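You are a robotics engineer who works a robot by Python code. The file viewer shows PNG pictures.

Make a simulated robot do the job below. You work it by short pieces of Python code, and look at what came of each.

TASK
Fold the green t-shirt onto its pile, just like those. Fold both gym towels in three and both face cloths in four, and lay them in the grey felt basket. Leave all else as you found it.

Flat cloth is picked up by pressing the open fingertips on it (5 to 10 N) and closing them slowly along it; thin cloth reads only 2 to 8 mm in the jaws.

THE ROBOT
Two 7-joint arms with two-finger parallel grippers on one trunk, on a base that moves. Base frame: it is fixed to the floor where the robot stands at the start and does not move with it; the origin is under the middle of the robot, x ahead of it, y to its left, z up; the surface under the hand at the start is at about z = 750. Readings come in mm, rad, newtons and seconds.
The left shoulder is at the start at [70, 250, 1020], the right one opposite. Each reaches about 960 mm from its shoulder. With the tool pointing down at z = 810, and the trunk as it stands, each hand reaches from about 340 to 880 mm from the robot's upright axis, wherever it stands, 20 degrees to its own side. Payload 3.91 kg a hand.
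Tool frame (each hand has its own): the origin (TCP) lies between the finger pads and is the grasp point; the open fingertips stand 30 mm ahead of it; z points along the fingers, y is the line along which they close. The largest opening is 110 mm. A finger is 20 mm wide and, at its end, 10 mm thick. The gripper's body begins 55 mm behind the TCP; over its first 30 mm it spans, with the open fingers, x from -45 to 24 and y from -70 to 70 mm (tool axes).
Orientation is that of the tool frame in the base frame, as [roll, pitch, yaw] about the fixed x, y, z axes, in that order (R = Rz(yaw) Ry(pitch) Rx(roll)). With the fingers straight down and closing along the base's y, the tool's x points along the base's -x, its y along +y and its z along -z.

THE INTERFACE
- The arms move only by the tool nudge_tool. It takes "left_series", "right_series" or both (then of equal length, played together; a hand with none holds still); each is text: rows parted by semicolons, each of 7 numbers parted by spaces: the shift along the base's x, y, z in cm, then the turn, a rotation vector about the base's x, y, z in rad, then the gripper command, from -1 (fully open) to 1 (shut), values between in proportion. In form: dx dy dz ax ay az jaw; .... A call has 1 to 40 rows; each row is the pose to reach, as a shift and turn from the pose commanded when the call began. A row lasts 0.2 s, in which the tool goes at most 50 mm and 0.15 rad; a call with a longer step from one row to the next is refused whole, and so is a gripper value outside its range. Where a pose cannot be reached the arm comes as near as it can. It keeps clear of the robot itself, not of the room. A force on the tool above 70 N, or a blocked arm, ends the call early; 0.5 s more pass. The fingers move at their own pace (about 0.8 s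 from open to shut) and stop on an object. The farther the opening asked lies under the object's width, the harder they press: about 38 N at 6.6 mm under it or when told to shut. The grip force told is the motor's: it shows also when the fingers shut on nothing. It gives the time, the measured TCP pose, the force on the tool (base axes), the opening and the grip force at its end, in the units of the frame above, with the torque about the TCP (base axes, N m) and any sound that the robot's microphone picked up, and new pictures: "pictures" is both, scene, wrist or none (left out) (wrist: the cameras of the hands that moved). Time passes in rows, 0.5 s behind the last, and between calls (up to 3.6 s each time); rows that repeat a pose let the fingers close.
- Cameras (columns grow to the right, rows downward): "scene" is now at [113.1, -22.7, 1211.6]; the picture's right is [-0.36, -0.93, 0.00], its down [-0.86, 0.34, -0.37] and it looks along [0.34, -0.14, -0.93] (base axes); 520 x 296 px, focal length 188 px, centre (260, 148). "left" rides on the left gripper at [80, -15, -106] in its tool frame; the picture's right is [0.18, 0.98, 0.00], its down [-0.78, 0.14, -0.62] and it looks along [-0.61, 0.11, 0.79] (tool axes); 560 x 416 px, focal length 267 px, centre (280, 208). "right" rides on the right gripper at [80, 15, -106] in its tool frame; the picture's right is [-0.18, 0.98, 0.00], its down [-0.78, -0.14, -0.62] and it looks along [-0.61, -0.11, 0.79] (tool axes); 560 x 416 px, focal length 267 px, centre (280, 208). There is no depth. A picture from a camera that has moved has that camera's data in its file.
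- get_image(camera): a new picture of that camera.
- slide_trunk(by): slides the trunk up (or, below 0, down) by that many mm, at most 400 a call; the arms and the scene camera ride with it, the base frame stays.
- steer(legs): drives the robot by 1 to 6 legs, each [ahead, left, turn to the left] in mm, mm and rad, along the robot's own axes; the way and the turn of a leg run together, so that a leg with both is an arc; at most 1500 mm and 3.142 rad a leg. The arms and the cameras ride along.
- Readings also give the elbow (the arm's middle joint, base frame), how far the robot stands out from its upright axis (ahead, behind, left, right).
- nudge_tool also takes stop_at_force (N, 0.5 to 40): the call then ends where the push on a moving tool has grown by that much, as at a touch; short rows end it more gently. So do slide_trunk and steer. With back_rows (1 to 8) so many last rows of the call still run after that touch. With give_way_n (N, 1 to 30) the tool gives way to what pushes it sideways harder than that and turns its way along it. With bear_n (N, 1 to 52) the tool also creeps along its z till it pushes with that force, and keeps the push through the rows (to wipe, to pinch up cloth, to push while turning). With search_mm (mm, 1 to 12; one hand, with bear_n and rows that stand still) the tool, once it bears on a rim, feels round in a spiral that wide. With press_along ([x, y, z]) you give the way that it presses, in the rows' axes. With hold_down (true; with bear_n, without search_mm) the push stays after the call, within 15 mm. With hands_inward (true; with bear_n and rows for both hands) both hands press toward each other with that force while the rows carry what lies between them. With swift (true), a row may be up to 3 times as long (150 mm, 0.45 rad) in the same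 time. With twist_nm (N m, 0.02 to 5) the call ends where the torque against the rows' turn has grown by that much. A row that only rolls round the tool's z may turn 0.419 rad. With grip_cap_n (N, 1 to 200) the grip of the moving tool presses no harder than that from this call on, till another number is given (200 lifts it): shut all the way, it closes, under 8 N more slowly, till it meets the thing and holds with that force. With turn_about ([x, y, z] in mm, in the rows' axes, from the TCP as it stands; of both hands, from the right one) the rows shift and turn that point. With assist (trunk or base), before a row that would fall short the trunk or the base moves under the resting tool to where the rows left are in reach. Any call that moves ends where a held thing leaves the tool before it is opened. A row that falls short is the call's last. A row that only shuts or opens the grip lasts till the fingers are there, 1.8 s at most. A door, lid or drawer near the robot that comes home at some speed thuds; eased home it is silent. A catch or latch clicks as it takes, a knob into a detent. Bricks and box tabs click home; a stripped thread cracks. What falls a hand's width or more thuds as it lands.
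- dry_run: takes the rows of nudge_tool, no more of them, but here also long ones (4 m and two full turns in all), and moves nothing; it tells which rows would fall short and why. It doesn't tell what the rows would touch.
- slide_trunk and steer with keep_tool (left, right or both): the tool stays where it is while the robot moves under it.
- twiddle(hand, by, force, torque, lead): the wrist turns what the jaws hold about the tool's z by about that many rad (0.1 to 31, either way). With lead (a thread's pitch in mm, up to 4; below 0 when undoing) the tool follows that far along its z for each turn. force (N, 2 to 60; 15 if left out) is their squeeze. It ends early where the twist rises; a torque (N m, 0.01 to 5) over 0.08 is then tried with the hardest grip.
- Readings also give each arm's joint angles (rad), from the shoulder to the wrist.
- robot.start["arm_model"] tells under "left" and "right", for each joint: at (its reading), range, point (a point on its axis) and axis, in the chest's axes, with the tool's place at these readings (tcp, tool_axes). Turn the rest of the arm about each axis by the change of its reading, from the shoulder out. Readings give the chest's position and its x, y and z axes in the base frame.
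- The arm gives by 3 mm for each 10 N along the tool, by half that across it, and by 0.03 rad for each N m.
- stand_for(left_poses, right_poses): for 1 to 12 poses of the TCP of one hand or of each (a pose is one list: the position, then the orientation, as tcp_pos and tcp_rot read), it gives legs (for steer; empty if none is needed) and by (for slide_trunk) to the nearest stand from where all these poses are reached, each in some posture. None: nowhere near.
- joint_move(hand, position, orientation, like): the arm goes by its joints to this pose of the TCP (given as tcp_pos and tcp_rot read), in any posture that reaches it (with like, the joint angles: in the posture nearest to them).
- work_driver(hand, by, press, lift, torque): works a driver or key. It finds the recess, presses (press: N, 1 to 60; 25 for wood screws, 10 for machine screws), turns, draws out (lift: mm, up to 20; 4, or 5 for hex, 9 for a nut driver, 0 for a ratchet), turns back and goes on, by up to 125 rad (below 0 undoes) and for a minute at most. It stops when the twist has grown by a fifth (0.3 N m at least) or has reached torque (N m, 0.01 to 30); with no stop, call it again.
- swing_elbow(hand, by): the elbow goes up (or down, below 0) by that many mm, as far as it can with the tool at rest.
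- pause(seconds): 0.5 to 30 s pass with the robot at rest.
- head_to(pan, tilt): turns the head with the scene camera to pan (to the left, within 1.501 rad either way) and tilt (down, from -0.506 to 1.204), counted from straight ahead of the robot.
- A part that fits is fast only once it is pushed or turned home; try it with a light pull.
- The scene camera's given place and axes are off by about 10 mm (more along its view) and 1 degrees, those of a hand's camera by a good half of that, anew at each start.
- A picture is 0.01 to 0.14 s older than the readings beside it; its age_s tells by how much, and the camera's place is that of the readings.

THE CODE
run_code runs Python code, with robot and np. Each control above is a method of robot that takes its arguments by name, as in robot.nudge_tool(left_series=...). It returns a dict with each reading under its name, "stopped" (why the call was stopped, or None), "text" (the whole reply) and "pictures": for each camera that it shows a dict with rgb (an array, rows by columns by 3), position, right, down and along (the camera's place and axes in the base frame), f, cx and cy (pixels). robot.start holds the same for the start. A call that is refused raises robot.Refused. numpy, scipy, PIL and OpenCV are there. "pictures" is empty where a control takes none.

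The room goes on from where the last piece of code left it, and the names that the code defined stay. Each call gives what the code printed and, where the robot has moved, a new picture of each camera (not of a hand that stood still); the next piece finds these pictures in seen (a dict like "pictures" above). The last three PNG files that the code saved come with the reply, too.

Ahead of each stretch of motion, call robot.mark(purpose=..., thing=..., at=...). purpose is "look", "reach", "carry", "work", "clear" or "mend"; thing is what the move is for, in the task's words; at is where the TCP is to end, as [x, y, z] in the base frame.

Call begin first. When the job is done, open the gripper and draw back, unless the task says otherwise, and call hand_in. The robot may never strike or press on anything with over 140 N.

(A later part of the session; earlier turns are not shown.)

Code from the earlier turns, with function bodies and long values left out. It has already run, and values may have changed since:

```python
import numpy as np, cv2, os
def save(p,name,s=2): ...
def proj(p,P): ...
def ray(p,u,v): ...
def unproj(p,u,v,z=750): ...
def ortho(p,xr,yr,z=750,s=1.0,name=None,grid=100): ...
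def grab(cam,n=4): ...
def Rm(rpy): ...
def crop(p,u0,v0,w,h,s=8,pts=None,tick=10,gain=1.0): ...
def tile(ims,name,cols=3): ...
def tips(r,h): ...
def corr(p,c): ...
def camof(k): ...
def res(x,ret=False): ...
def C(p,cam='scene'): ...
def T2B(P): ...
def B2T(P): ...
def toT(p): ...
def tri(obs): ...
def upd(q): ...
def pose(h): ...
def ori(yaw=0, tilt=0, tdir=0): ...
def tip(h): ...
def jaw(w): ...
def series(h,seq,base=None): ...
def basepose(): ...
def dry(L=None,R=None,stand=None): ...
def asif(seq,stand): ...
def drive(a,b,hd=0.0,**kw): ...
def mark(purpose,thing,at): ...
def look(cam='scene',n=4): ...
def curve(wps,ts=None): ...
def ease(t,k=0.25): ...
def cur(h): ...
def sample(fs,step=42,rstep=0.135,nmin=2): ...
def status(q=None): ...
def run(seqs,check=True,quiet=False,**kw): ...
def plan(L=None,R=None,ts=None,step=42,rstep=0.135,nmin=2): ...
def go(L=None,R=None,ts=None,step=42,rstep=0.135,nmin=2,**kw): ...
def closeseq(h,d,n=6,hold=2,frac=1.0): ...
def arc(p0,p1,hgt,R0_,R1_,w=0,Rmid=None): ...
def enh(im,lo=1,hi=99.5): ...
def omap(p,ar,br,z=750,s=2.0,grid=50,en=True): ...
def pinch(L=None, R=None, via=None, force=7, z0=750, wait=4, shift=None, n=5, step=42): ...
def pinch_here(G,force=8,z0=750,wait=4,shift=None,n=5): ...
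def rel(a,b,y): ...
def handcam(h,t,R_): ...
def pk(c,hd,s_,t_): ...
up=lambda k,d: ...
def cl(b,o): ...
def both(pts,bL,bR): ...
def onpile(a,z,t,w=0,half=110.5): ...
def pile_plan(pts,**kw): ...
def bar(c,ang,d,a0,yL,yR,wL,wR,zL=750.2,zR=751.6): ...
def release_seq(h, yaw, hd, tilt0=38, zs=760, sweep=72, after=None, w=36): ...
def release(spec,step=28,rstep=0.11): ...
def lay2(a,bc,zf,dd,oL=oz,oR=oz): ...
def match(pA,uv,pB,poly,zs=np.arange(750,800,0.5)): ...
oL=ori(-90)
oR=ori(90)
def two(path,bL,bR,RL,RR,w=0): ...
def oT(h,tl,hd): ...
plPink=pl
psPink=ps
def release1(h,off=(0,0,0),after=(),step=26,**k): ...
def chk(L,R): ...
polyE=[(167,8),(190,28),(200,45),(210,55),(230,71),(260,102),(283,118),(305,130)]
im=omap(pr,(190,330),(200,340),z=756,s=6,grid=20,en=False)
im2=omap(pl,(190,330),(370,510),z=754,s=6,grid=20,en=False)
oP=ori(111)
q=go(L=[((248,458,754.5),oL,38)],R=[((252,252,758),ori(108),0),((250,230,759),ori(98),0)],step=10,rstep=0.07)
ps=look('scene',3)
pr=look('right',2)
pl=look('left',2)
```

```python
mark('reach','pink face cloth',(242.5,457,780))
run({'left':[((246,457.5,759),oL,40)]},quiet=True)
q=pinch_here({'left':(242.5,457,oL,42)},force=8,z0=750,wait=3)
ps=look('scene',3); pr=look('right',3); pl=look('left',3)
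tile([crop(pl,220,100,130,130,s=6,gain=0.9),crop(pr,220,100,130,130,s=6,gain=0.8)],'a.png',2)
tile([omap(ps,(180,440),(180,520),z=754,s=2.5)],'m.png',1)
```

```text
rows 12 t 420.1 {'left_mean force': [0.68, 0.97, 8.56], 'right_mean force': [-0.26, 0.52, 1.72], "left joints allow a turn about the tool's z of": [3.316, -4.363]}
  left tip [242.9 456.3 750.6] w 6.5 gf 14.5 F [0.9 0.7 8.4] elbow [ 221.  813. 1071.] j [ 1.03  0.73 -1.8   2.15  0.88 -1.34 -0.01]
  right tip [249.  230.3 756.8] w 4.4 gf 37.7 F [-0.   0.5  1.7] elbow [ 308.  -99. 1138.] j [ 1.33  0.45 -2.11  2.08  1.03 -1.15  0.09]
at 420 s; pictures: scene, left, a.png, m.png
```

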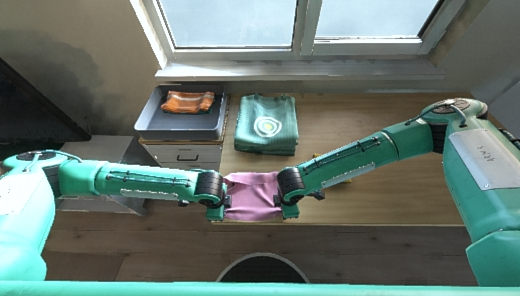

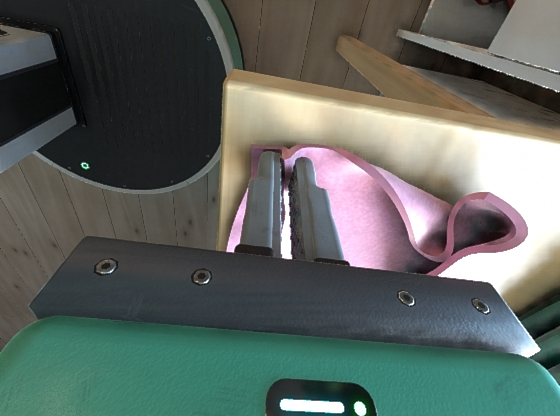

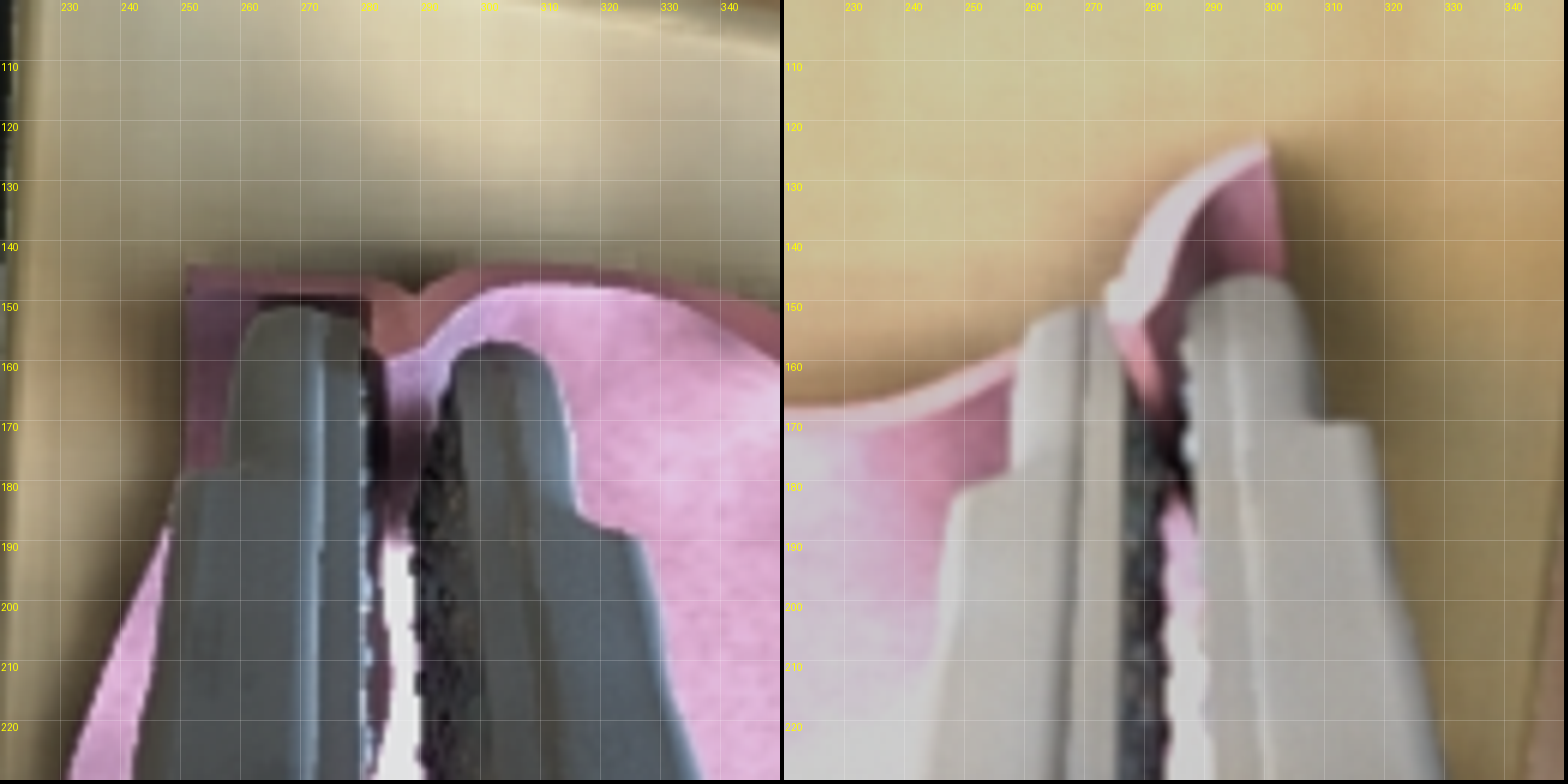

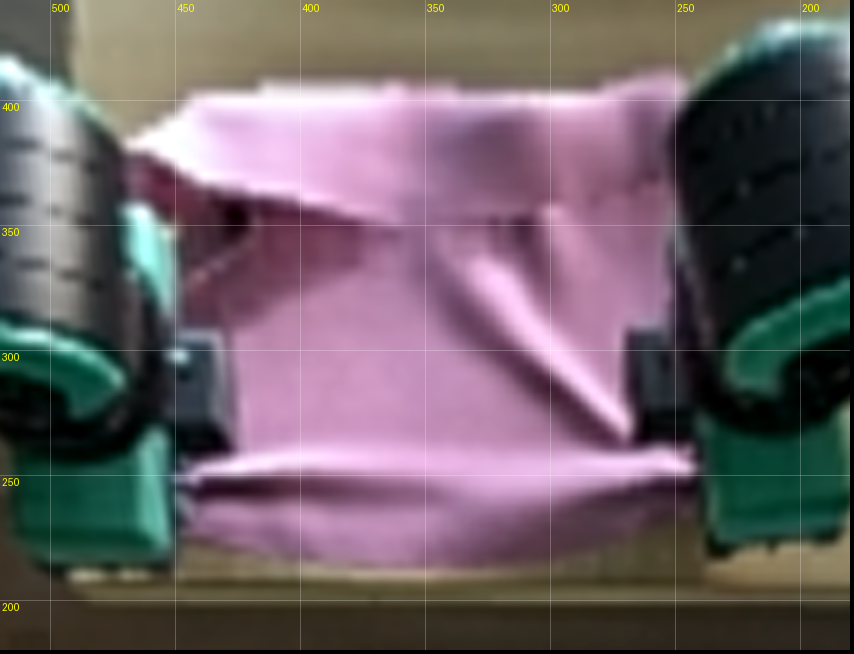

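```python
Lw=[((254,453,795),oL,0),((335,436,915),oL,0),((422,420,1008),oL,0)]
Rw=[((256,226,795),ori(95),0),((335,207,915),ori(92),0),((422,191,1008),oR,0)]
mark('work','pink face cloth',(422,420,1038))
q=go(L=Lw,R=Rw,ts=[0,0.15,0.6,1],step=34)
ps=look('scene',3); pr=look('right',2); pl=look('left',2)
save(ps,'s.png',3)
```

```text
rows 14 t 424.1 {"left joints allow a turn about the tool's z of": [2.618, -3.316], "right joints allow a turn about the tool's z of": [3.316, -2.618]}
  left tip [ 421.4  421.3 1005.1] w 4.1 gf 37.8 F [-0.  -0.7  0.2] elbow [ 296.  772. 1204.] j [ 1.48  0.6  -1.47  1.9   1.51 -1.63 -0.28]
  right tip [ 421.8  190.8 1007.5] w 4.4 gf 38.3 F [-0.3  1.  -0.4] elbow [ 288. -151. 1292.] j [ 1.76  0.61 -1.81  1.9   1.66 -1.4  -0.3 ]
at 425 s; pictures: scene, right, left, s.png
```

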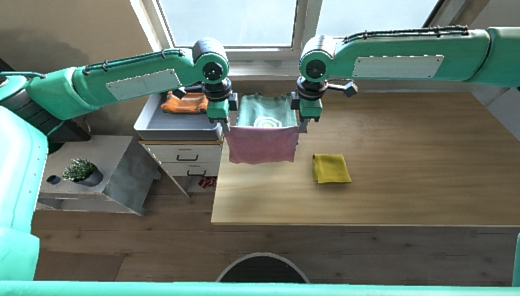

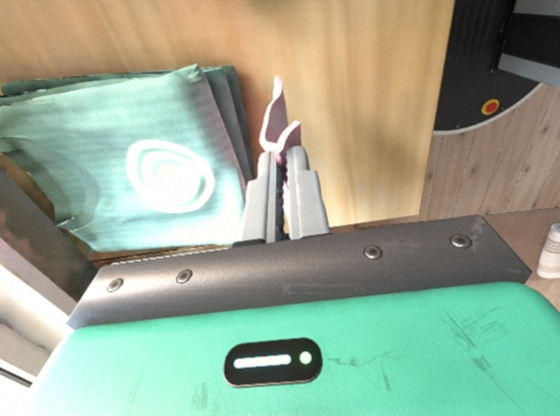

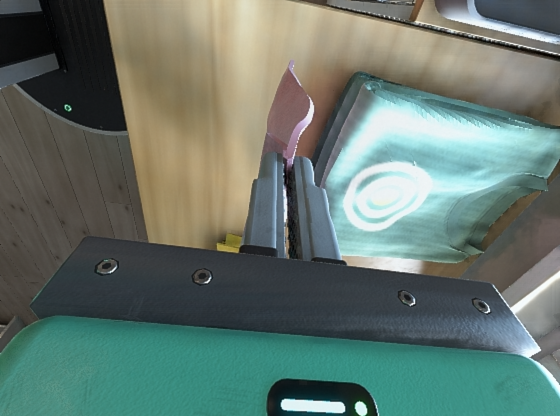

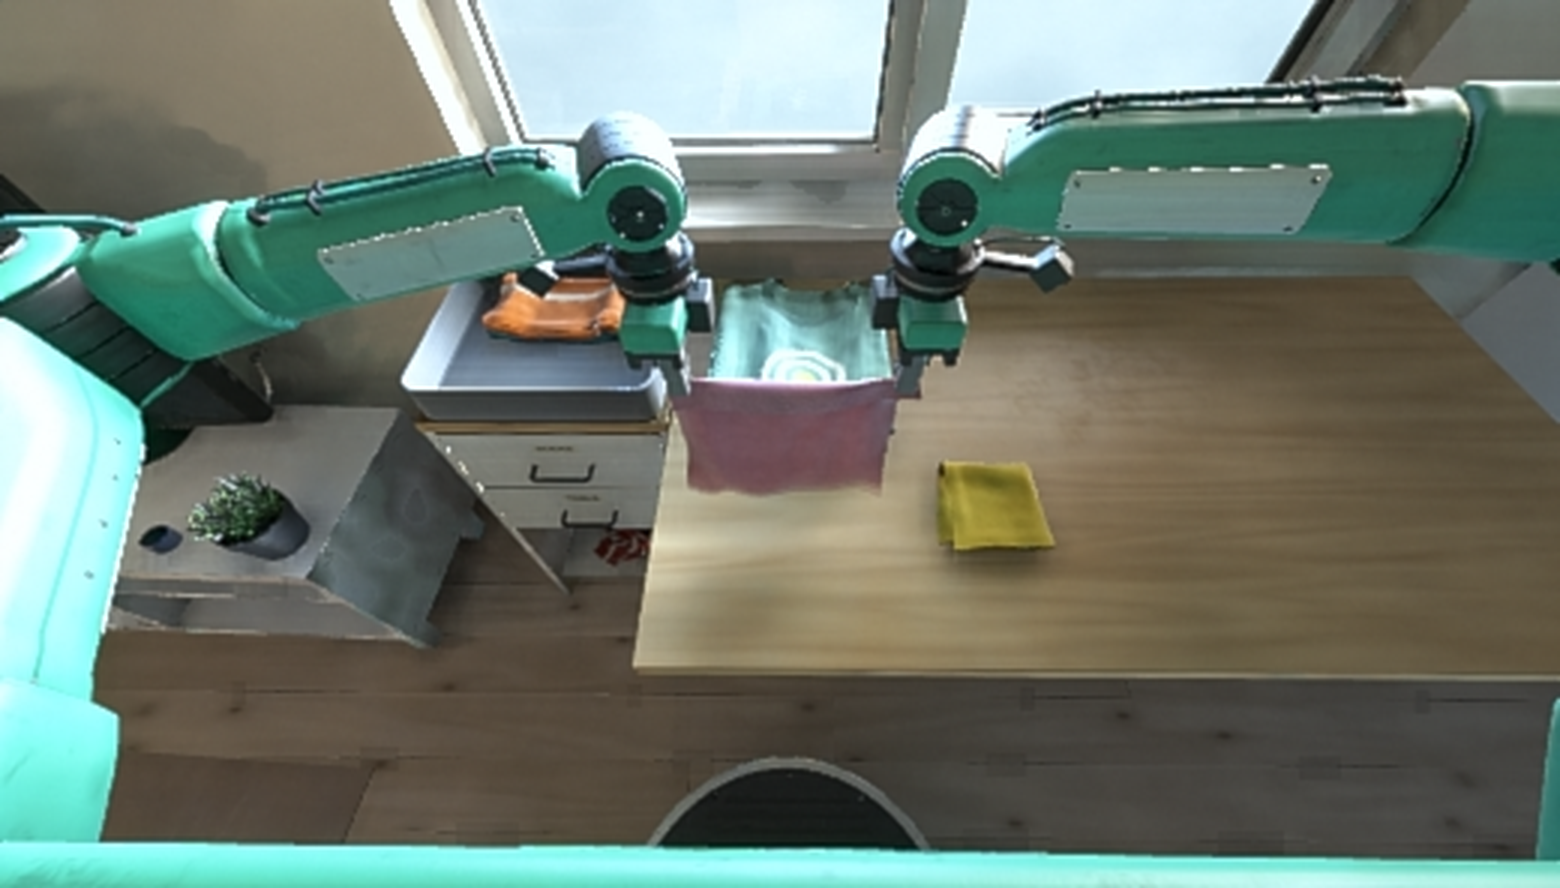

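```python
Lw,Rw=two([(396,968),(300,892),(207,828)],420,191,oL,oR)
mark('work','pink face cloth',(207,420,858))
q=go(L=Lw,R=Rw,step=28)
ps=look('scene',3); pr=look('right',2); pl=look('left',2)
tile([omap(p,(170,470),(130,490),z=753,s=1.7) for p in (ps,pl,pr)],'m.png',3)
```

```text
rows 14 t 428.8 {"left joints allow a turn about the tool's z of": [3.665, -3.142], "right joints allow a turn about the tool's z of": [3.316, -3.665]}
  left tip [206.8 420.  827.9] w 4.1 gf 37.8 F [ 0.  -0.9  0. ] elbow [ 252.  786. 1085.] j [ 1.12  0.64 -1.76  2.33  0.99 -1.5   0.17]
  right tip [207.3 190.8 828.6] w 4.4 gf 38.3 F [-0.2  0.5  0.3] elbow [ 291. -147. 1176.] j [ 1.43  0.59 -2.09  2.35  1.05 -1.25  0.3 ]
at 429 s; pictures: scene, right, left, m.png
```

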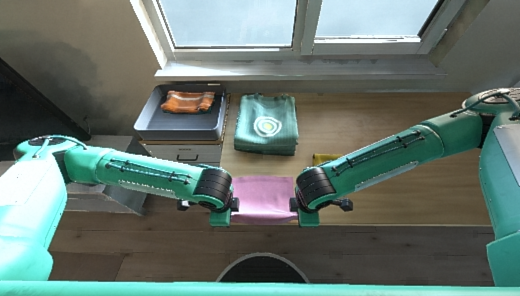

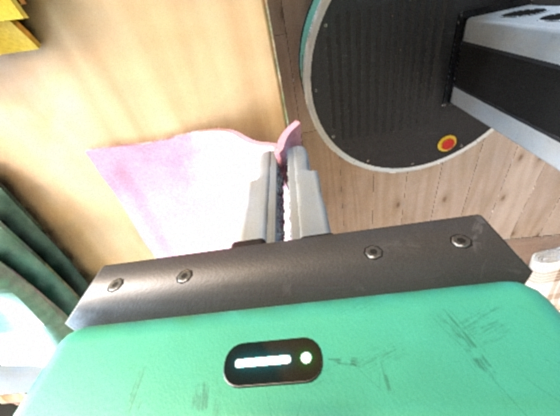

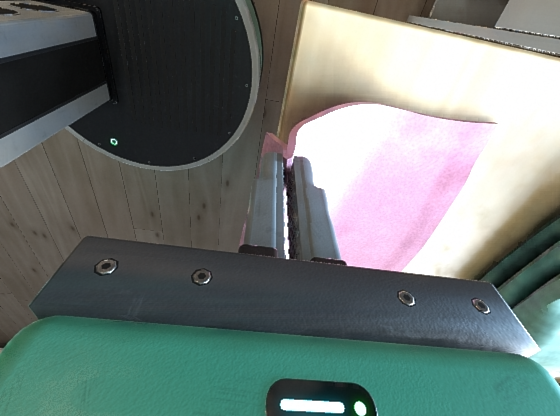

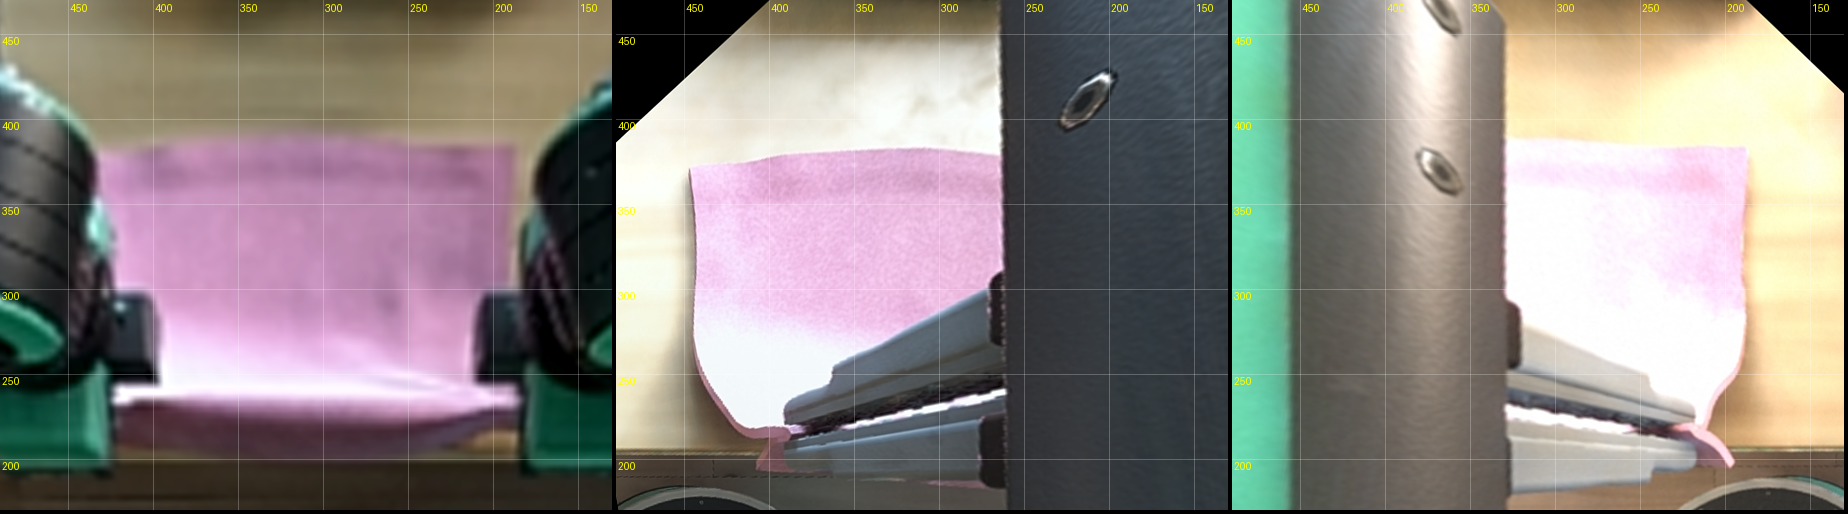

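```python
Lw=[((258,426,826),oT('left',14,180),0),((298,431,806),oT('left',28,180),0),((327,433,772),oT('left',38,180),0)]
Rw=[((261,197,826),oT('right',14,180),0),((304,202,806),oT('right',28,180),0),((335,204,772),oT('right',38,180),0)]
mark('work','pink face cloth',(345,433,796))
q=go(L=Lw,R=Rw,step=24,rstep=0.09)
ps=look('scene',3); pr=look('right',2); pl=look('left',2)
tile([omap(p,(200,470),(130,490),z=753,s=1.7) for p in (ps,pl,pr)],'m.png',3)
```

```text
rows 12 t 431.8 {"left joints allow a turn about the tool's z of": [2.443, -3.665], "right joints allow a turn about the tool's z of": [3.84, -2.269]}
  left tip [327.  432.8 772.4] w 4.1 gf 37.7 F [-0.5  1.1  0.4] elbow [ 278.  733. 1070.] j [ 1.1   0.49 -1.64  1.5   1.73 -1.6  -0.57]
  right tip [335.5 203.9 771.4] w 4.1 gf 38.7 F [-0.5  0.6  1.1] elbow [ 312.  -81. 1126.] j [ 1.3   0.41 -1.94  1.45  1.94 -1.43 -0.63]
at 432 s; pictures: scene, right, left, m.png
```

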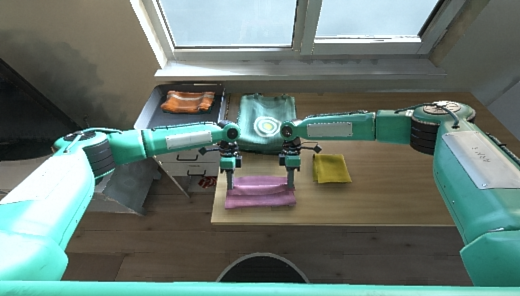

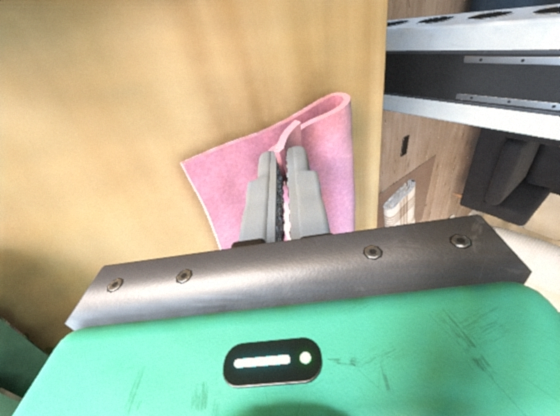

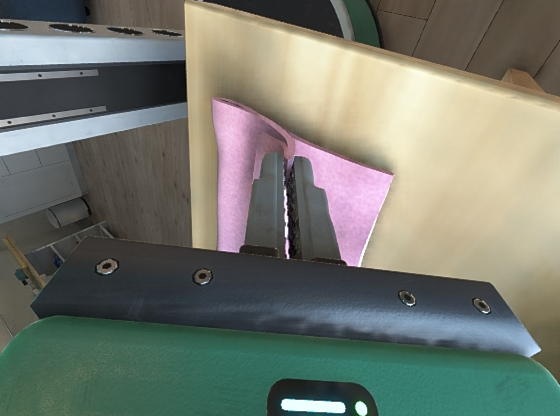

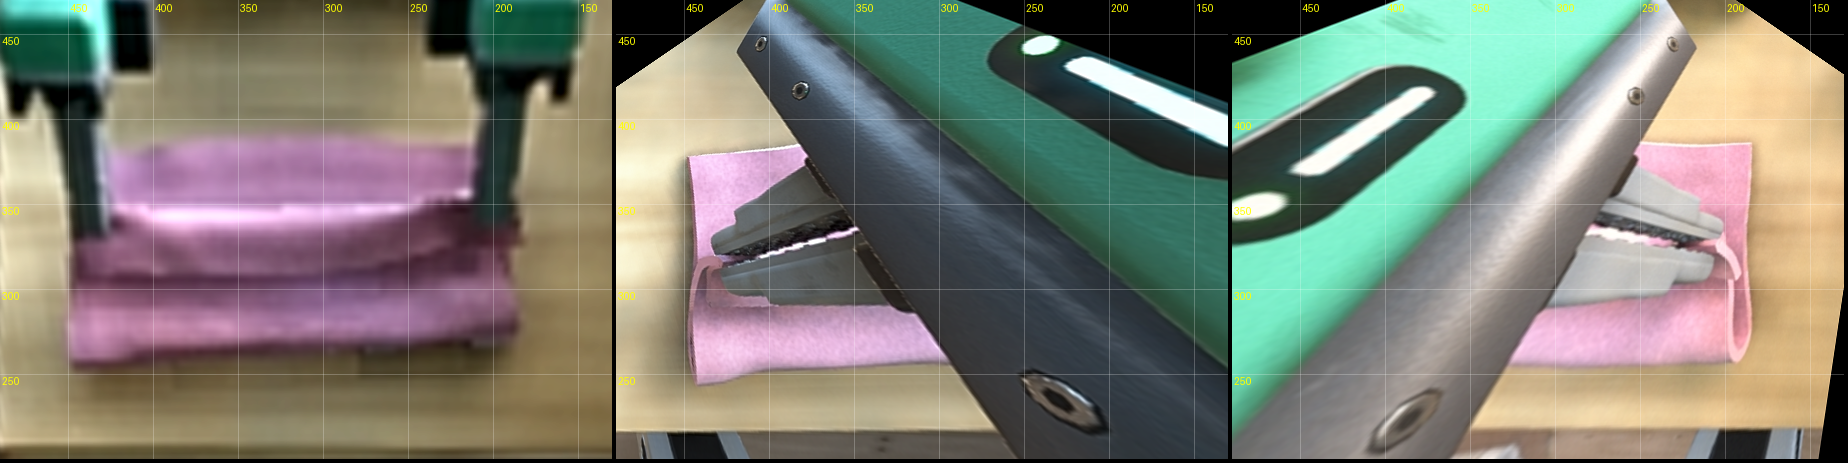

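```python
mark('clear','pink face cloth',(385,433,865))
q=release({'left':dict(yaw=-90,hd=0,zs=761,sweep=70,after=[((400,433,788),oL,38),((380,430,835),ori(-80),42)]),
           'right':dict(yaw=90,hd=0,zs=761,sweep=70,after=[((408,200,788),oR,38),((405,178,835),ori(80),42)])})
ps=look('scene',3); pr=look('right',2); pl=look('left',2)
tile([omap(p,(200,470),(130,490),z=756,s=1.7) for p in (ps,pl,pr)],'m.png',3)
```

```text
rows 16 t 435.7 {"left joints allow a turn about the tool's z of": [2.967, -3.491], "right joints allow a turn about the tool's z of": [3.142, -2.793]}
  left tip [380.5 429.8 834.4] w 41.8 gf 0.0 F [ 0.4 -0.4 -0.3] elbow [ 271.  780. 1120.] j [ 1.23  0.63 -1.64  1.92  1.21 -1.42 -0.07]
  right tip [405.  177.8 835.1] w 42.2 gf 0.1 F [-0.1  0.3  0.3] elbow [ 296. -143. 1209.] j [ 1.52  0.58 -1.99  1.85  1.4  -1.16 -0.08]
at 436 s; pictures: scene, right, left, m.png
```

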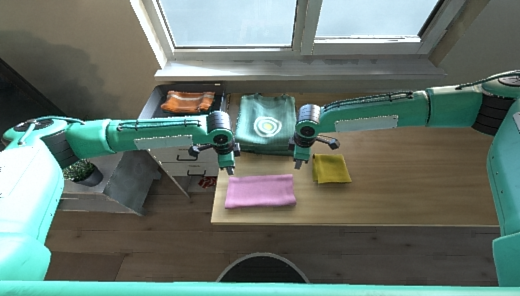

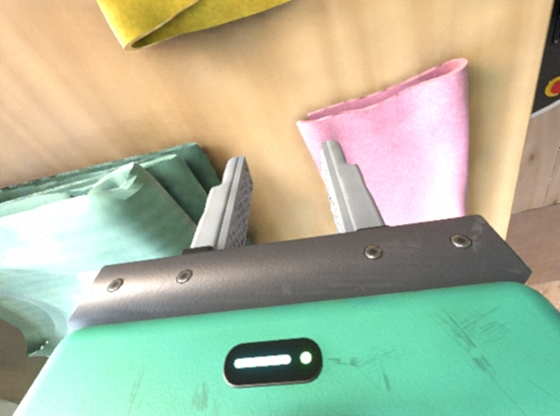

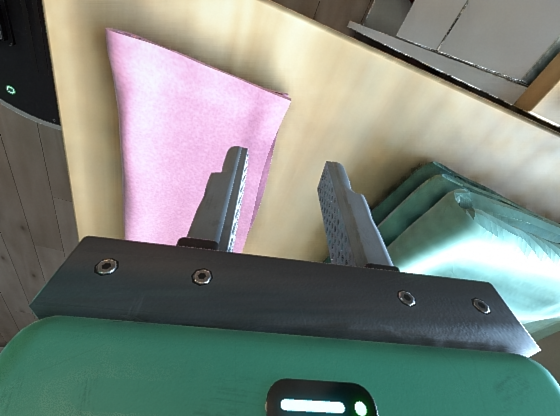

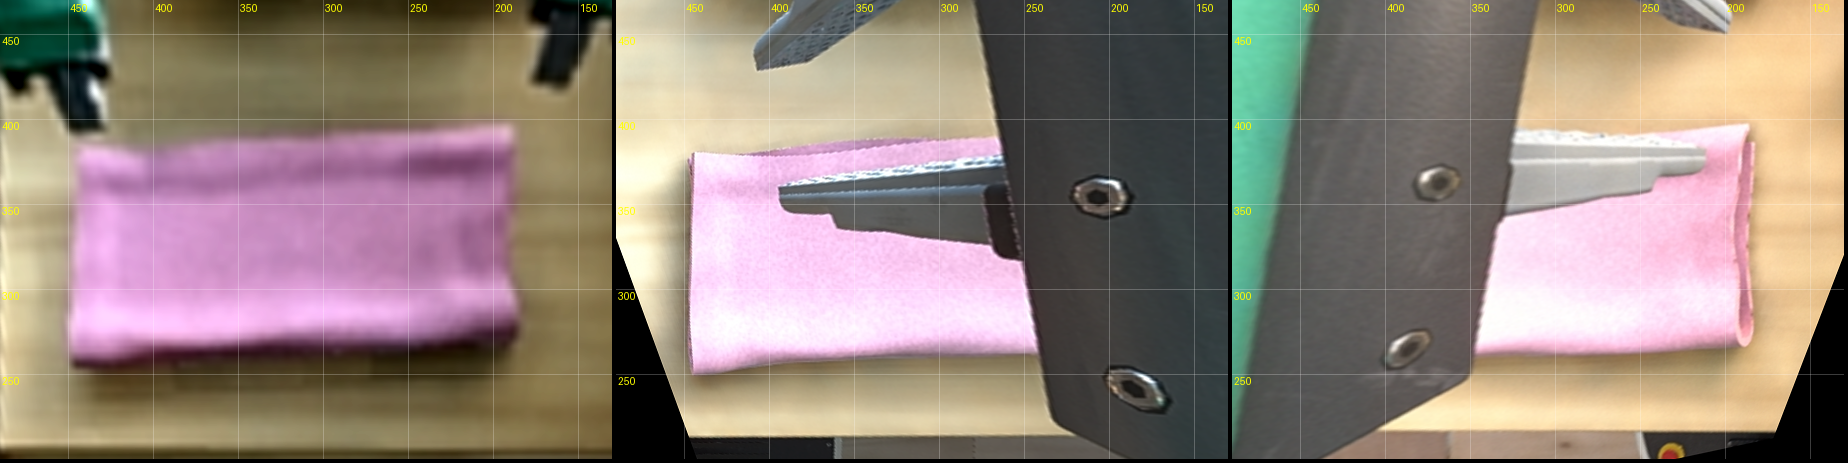

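```python
o3=ori(3); oE=ori(3,38,93)
Rwait=((425,-70,850),oR,56)
f=arc((319,399,752),(327,239,778),62,o3,oE)
rows=[f(s) for s in np.linspace(0,1,8)]+[((329,205,768),ori(3,10,93),36),((331,168,767),o3,36)]
t=dry(rows,[Rwait]*len(rows))['text']; print(t)
assert 'every row' in t
mark('reach','pink face cloth',(318,417,782))
q=go(L=[((330,419,812),ori(-20),44),((318,417,772),o3,44)],R=[((418,30,850),oR,52),Rwait],step=40,quiet=True)
u=np.array([np.cos(np.radians(-87)),np.sin(np.radians(-87)),0])
if not q['stopped']:
    q=pinch_here({'left':(318,417,o3,44)},force=8,z0=754,wait=3,shift={'left':0.9*u})
ps=look('scene',3); pl=look('left',2)
save(pl,'l.png',2)
```

```text
every row is in reach
rows 12 t 442.4 {'left_mean force': [-0.86, 2.39, 7.8], 'right_mean force': [-0.51, 0.41, 0.27], "left joints allow a turn about the tool's z of": [4.887, -2.618]}
  left tip [319.7 400.  751.9] w 8.2 gf 37.1 F [-0.1  2.6  7.7] elbow [ 235.  759. 1026.] j [ 0.92  0.56 -1.55  1.92  0.94 -1.46  1.44]
  right tip [424.3 -69.5 850.4] w 55.4 gf 0.0 F [-0.2  0.6  0.4] elbow [ 163. -280. 1236.] j [ 1.62  1.06 -2.07  1.8   1.48 -1.11 -0.82]
at 442 s; pictures: scene, right, left, l.png
```

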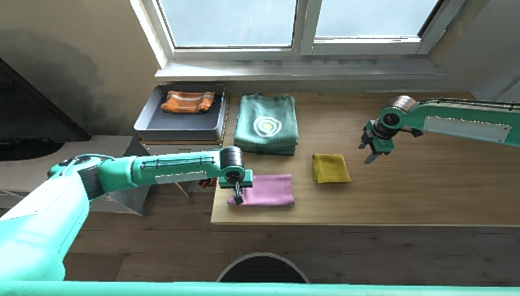

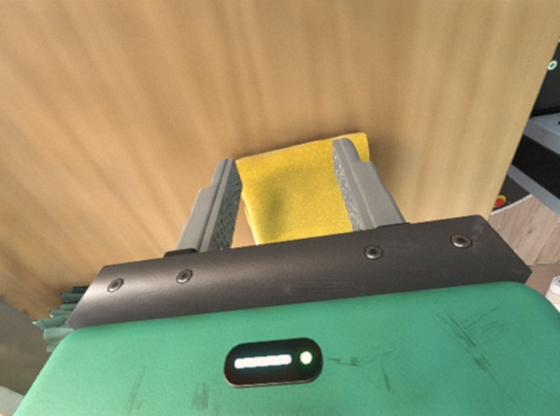

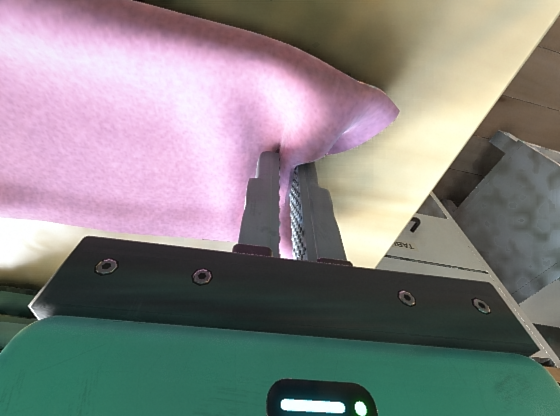

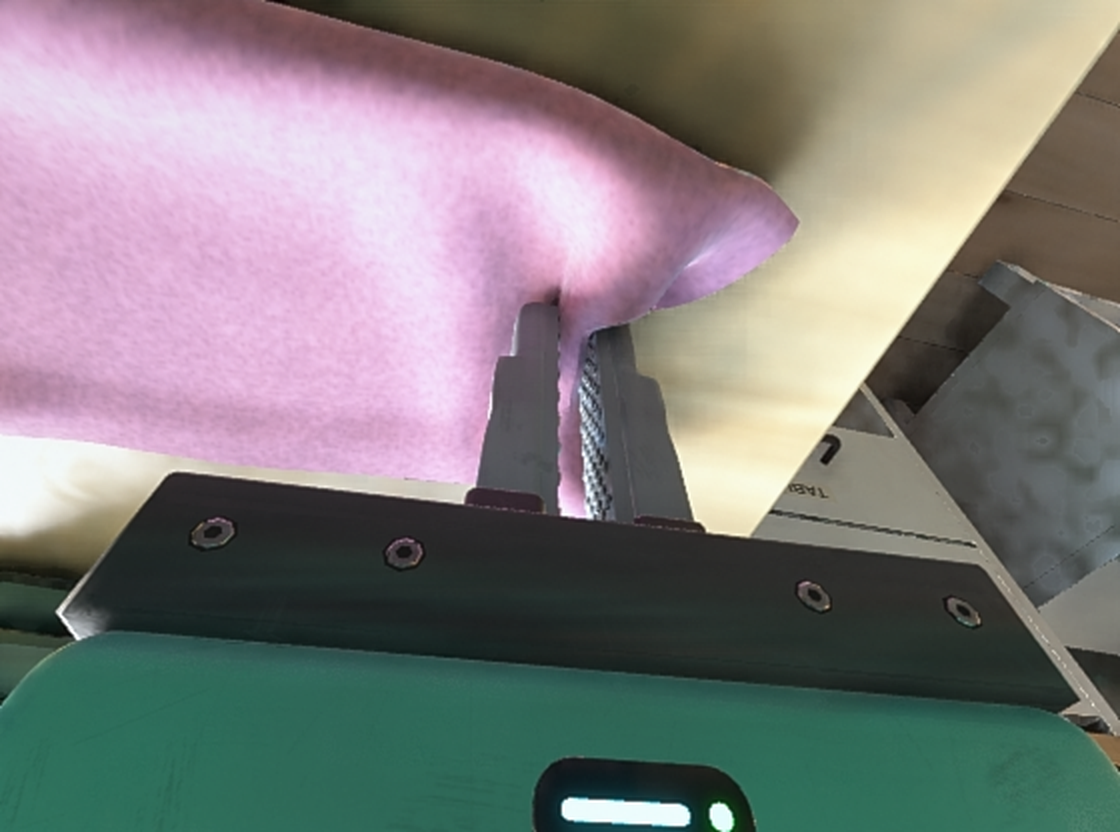

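```python
mark('work','pink face cloth',(328,222,802))
f=arc(tip('left'),(327,241,778),62,pose('left')[1],oE)
q=run(sample({'left':f},step=24,rstep=0.09))
ps=look('scene',3); pl=look('left',2)
save(pl,'l.png',2)
tile([omap(p,(220,460),(130,400),z=756,s=2.5) for p in (ps,pl)],'m.png',2)
```

```text
rows 14 t 445.5 {"left joints allow a turn about the tool's z of": [4.538, -1.396]}
  left tip [326.1 240.2 774.6] w 7.1 gf 34.4 F [ 0.7 -0.5  0.8] elbow [ 313.  450. 1094.] j [ 1.22 -0.24 -1.96  1.22  1.36 -1.84  1.62]
  right tip [424.5 -69.7 850.2] w 55.4 gf 0.0 F [-0.2  0.5  0.1] elbow [ 163. -279. 1236.] j [ 1.62  1.06 -2.07  1.8   1.47 -1.12 -0.82]
at 446 s; pictures: scene, left, l.png, m.png
```

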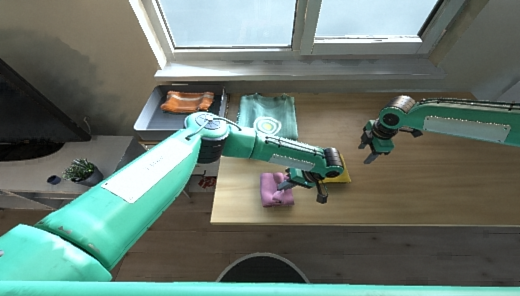

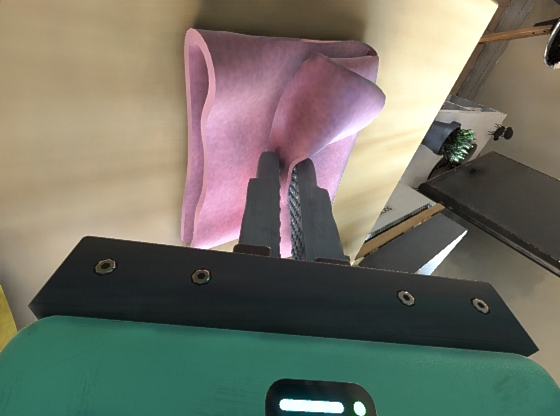

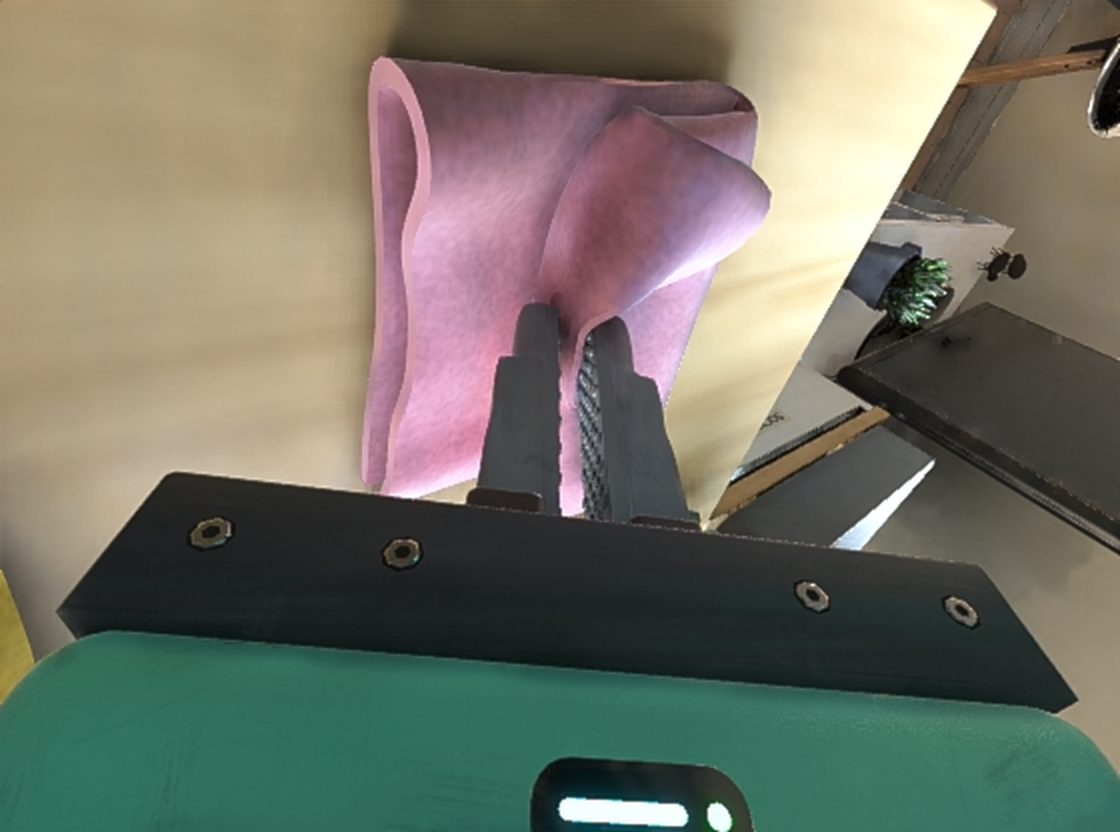

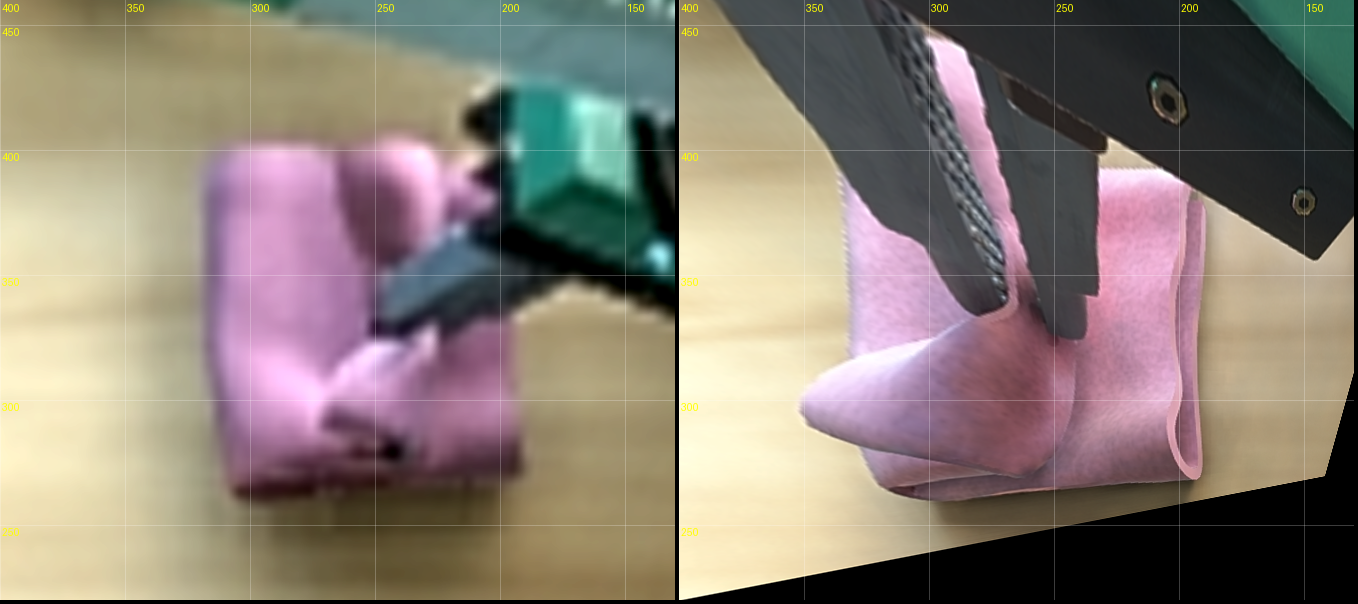

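```python
mark('clear','pink face cloth',(325,185,865))
q=release1('left',off=(0,1,0),yaw=3,hd=-87,zs=768,sweep=70,after=[((329,166,792),o3,40),((325,195,838),ori(-5),46)])
ps=look('scene',3); pl=look('left',2)
save(pl,'l.png',2)
tile([omap(p,(220,460),(130,400),z=760,s=2.5) for p in (ps,pl)],'m.png',2)
```

```text
rows 16 t 449.2 {"left joints allow a turn about the tool's z of": [4.538, -1.745]}
  left tip [326.2 194.4 837.7] w 44.5 gf 0.1 F [ 0.2 -0.5  0.1] elbow [ 338.  562. 1118.] j [ 1.28  0.05 -1.74  1.67  1.26 -1.43  1.59]
  right tip [424.5 -69.8 850. ] w 55.4 gf 0.1 F [-0.2  0.3  0.3] elbow [ 162. -280. 1236.] j [ 1.62  1.06 -2.07  1.8   1.47 -1.12 -0.82]
at 449 s; pictures: scene, left, l.png, m.png
```

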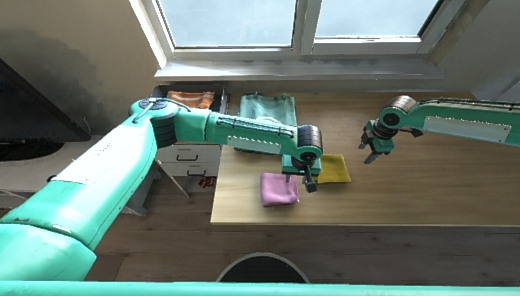

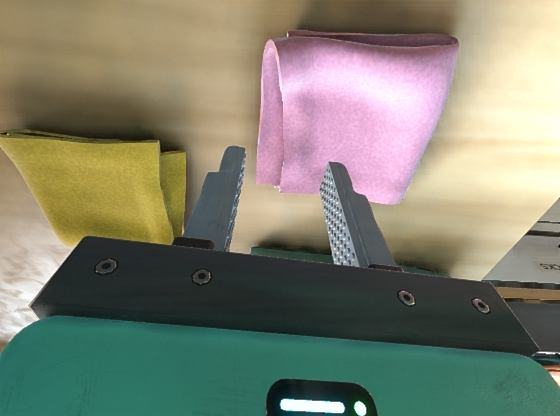

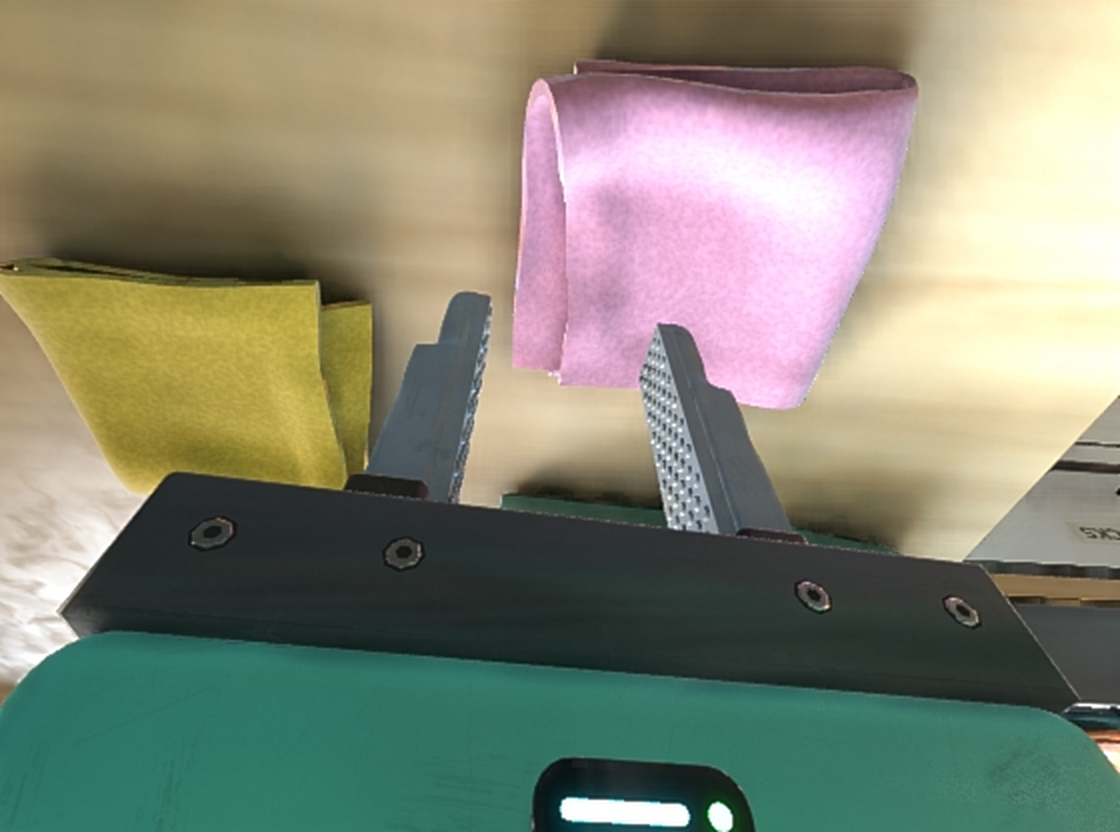

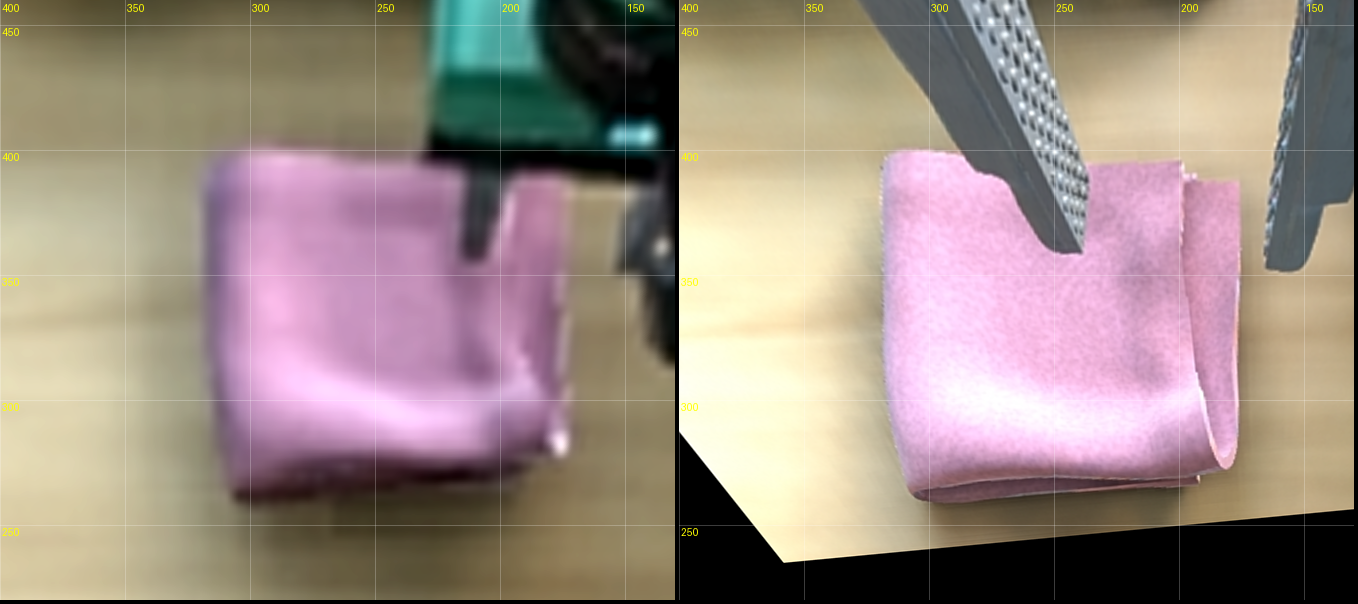

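```python
mark('reach','both face cloths',(332,253,790))
q=go(L=[((331,245,822),ori(-65),54),((332,253,782),oL,56)],R=[((423,15,825),oR,56),((422,29,780),oR,56)],step=36,quiet=True)
if not q['stopped']:
    q=pinch_here({'left':(332,253,oL,56),'right':(422,29,oR,56)},force=9,z0={'left':759,'right':758},wait=4,n=6)
ps=look('scene',3); pl=look('left',2); pr=look('right',2)
save(pl,'l.png',2); save(pr,'r.png',2)
```

```text
rows 14 t 456.8 {'left_mean force': [0.16, 0.32, 9.66], 'right_mean force': [-0.43, -0.22, 9.98], "left joints allow a turn about the tool's z of": [3.142, -3.84], "right joints allow a turn about the tool's z of": [3.665, -2.443]}
  left tip [332.6 252.3 759.9] w 14.3 gf 37.2 F [1.1 0.4 9.2] elbow [ 337.  598. 1119.] j [ 1.3   0.14 -1.94  1.67  1.23 -1.21  0.08]
  right tip [422.5  29.2 762.3] w 15.3 gf 34.9 F [ 0.1 -0.   9.2] elbow [ 236. -218. 1189.] j [ 1.45  0.82 -2.08  1.73  1.36 -0.99 -0.58]
at 457 s; pictures: scene, right, left, l.png, r.png
```

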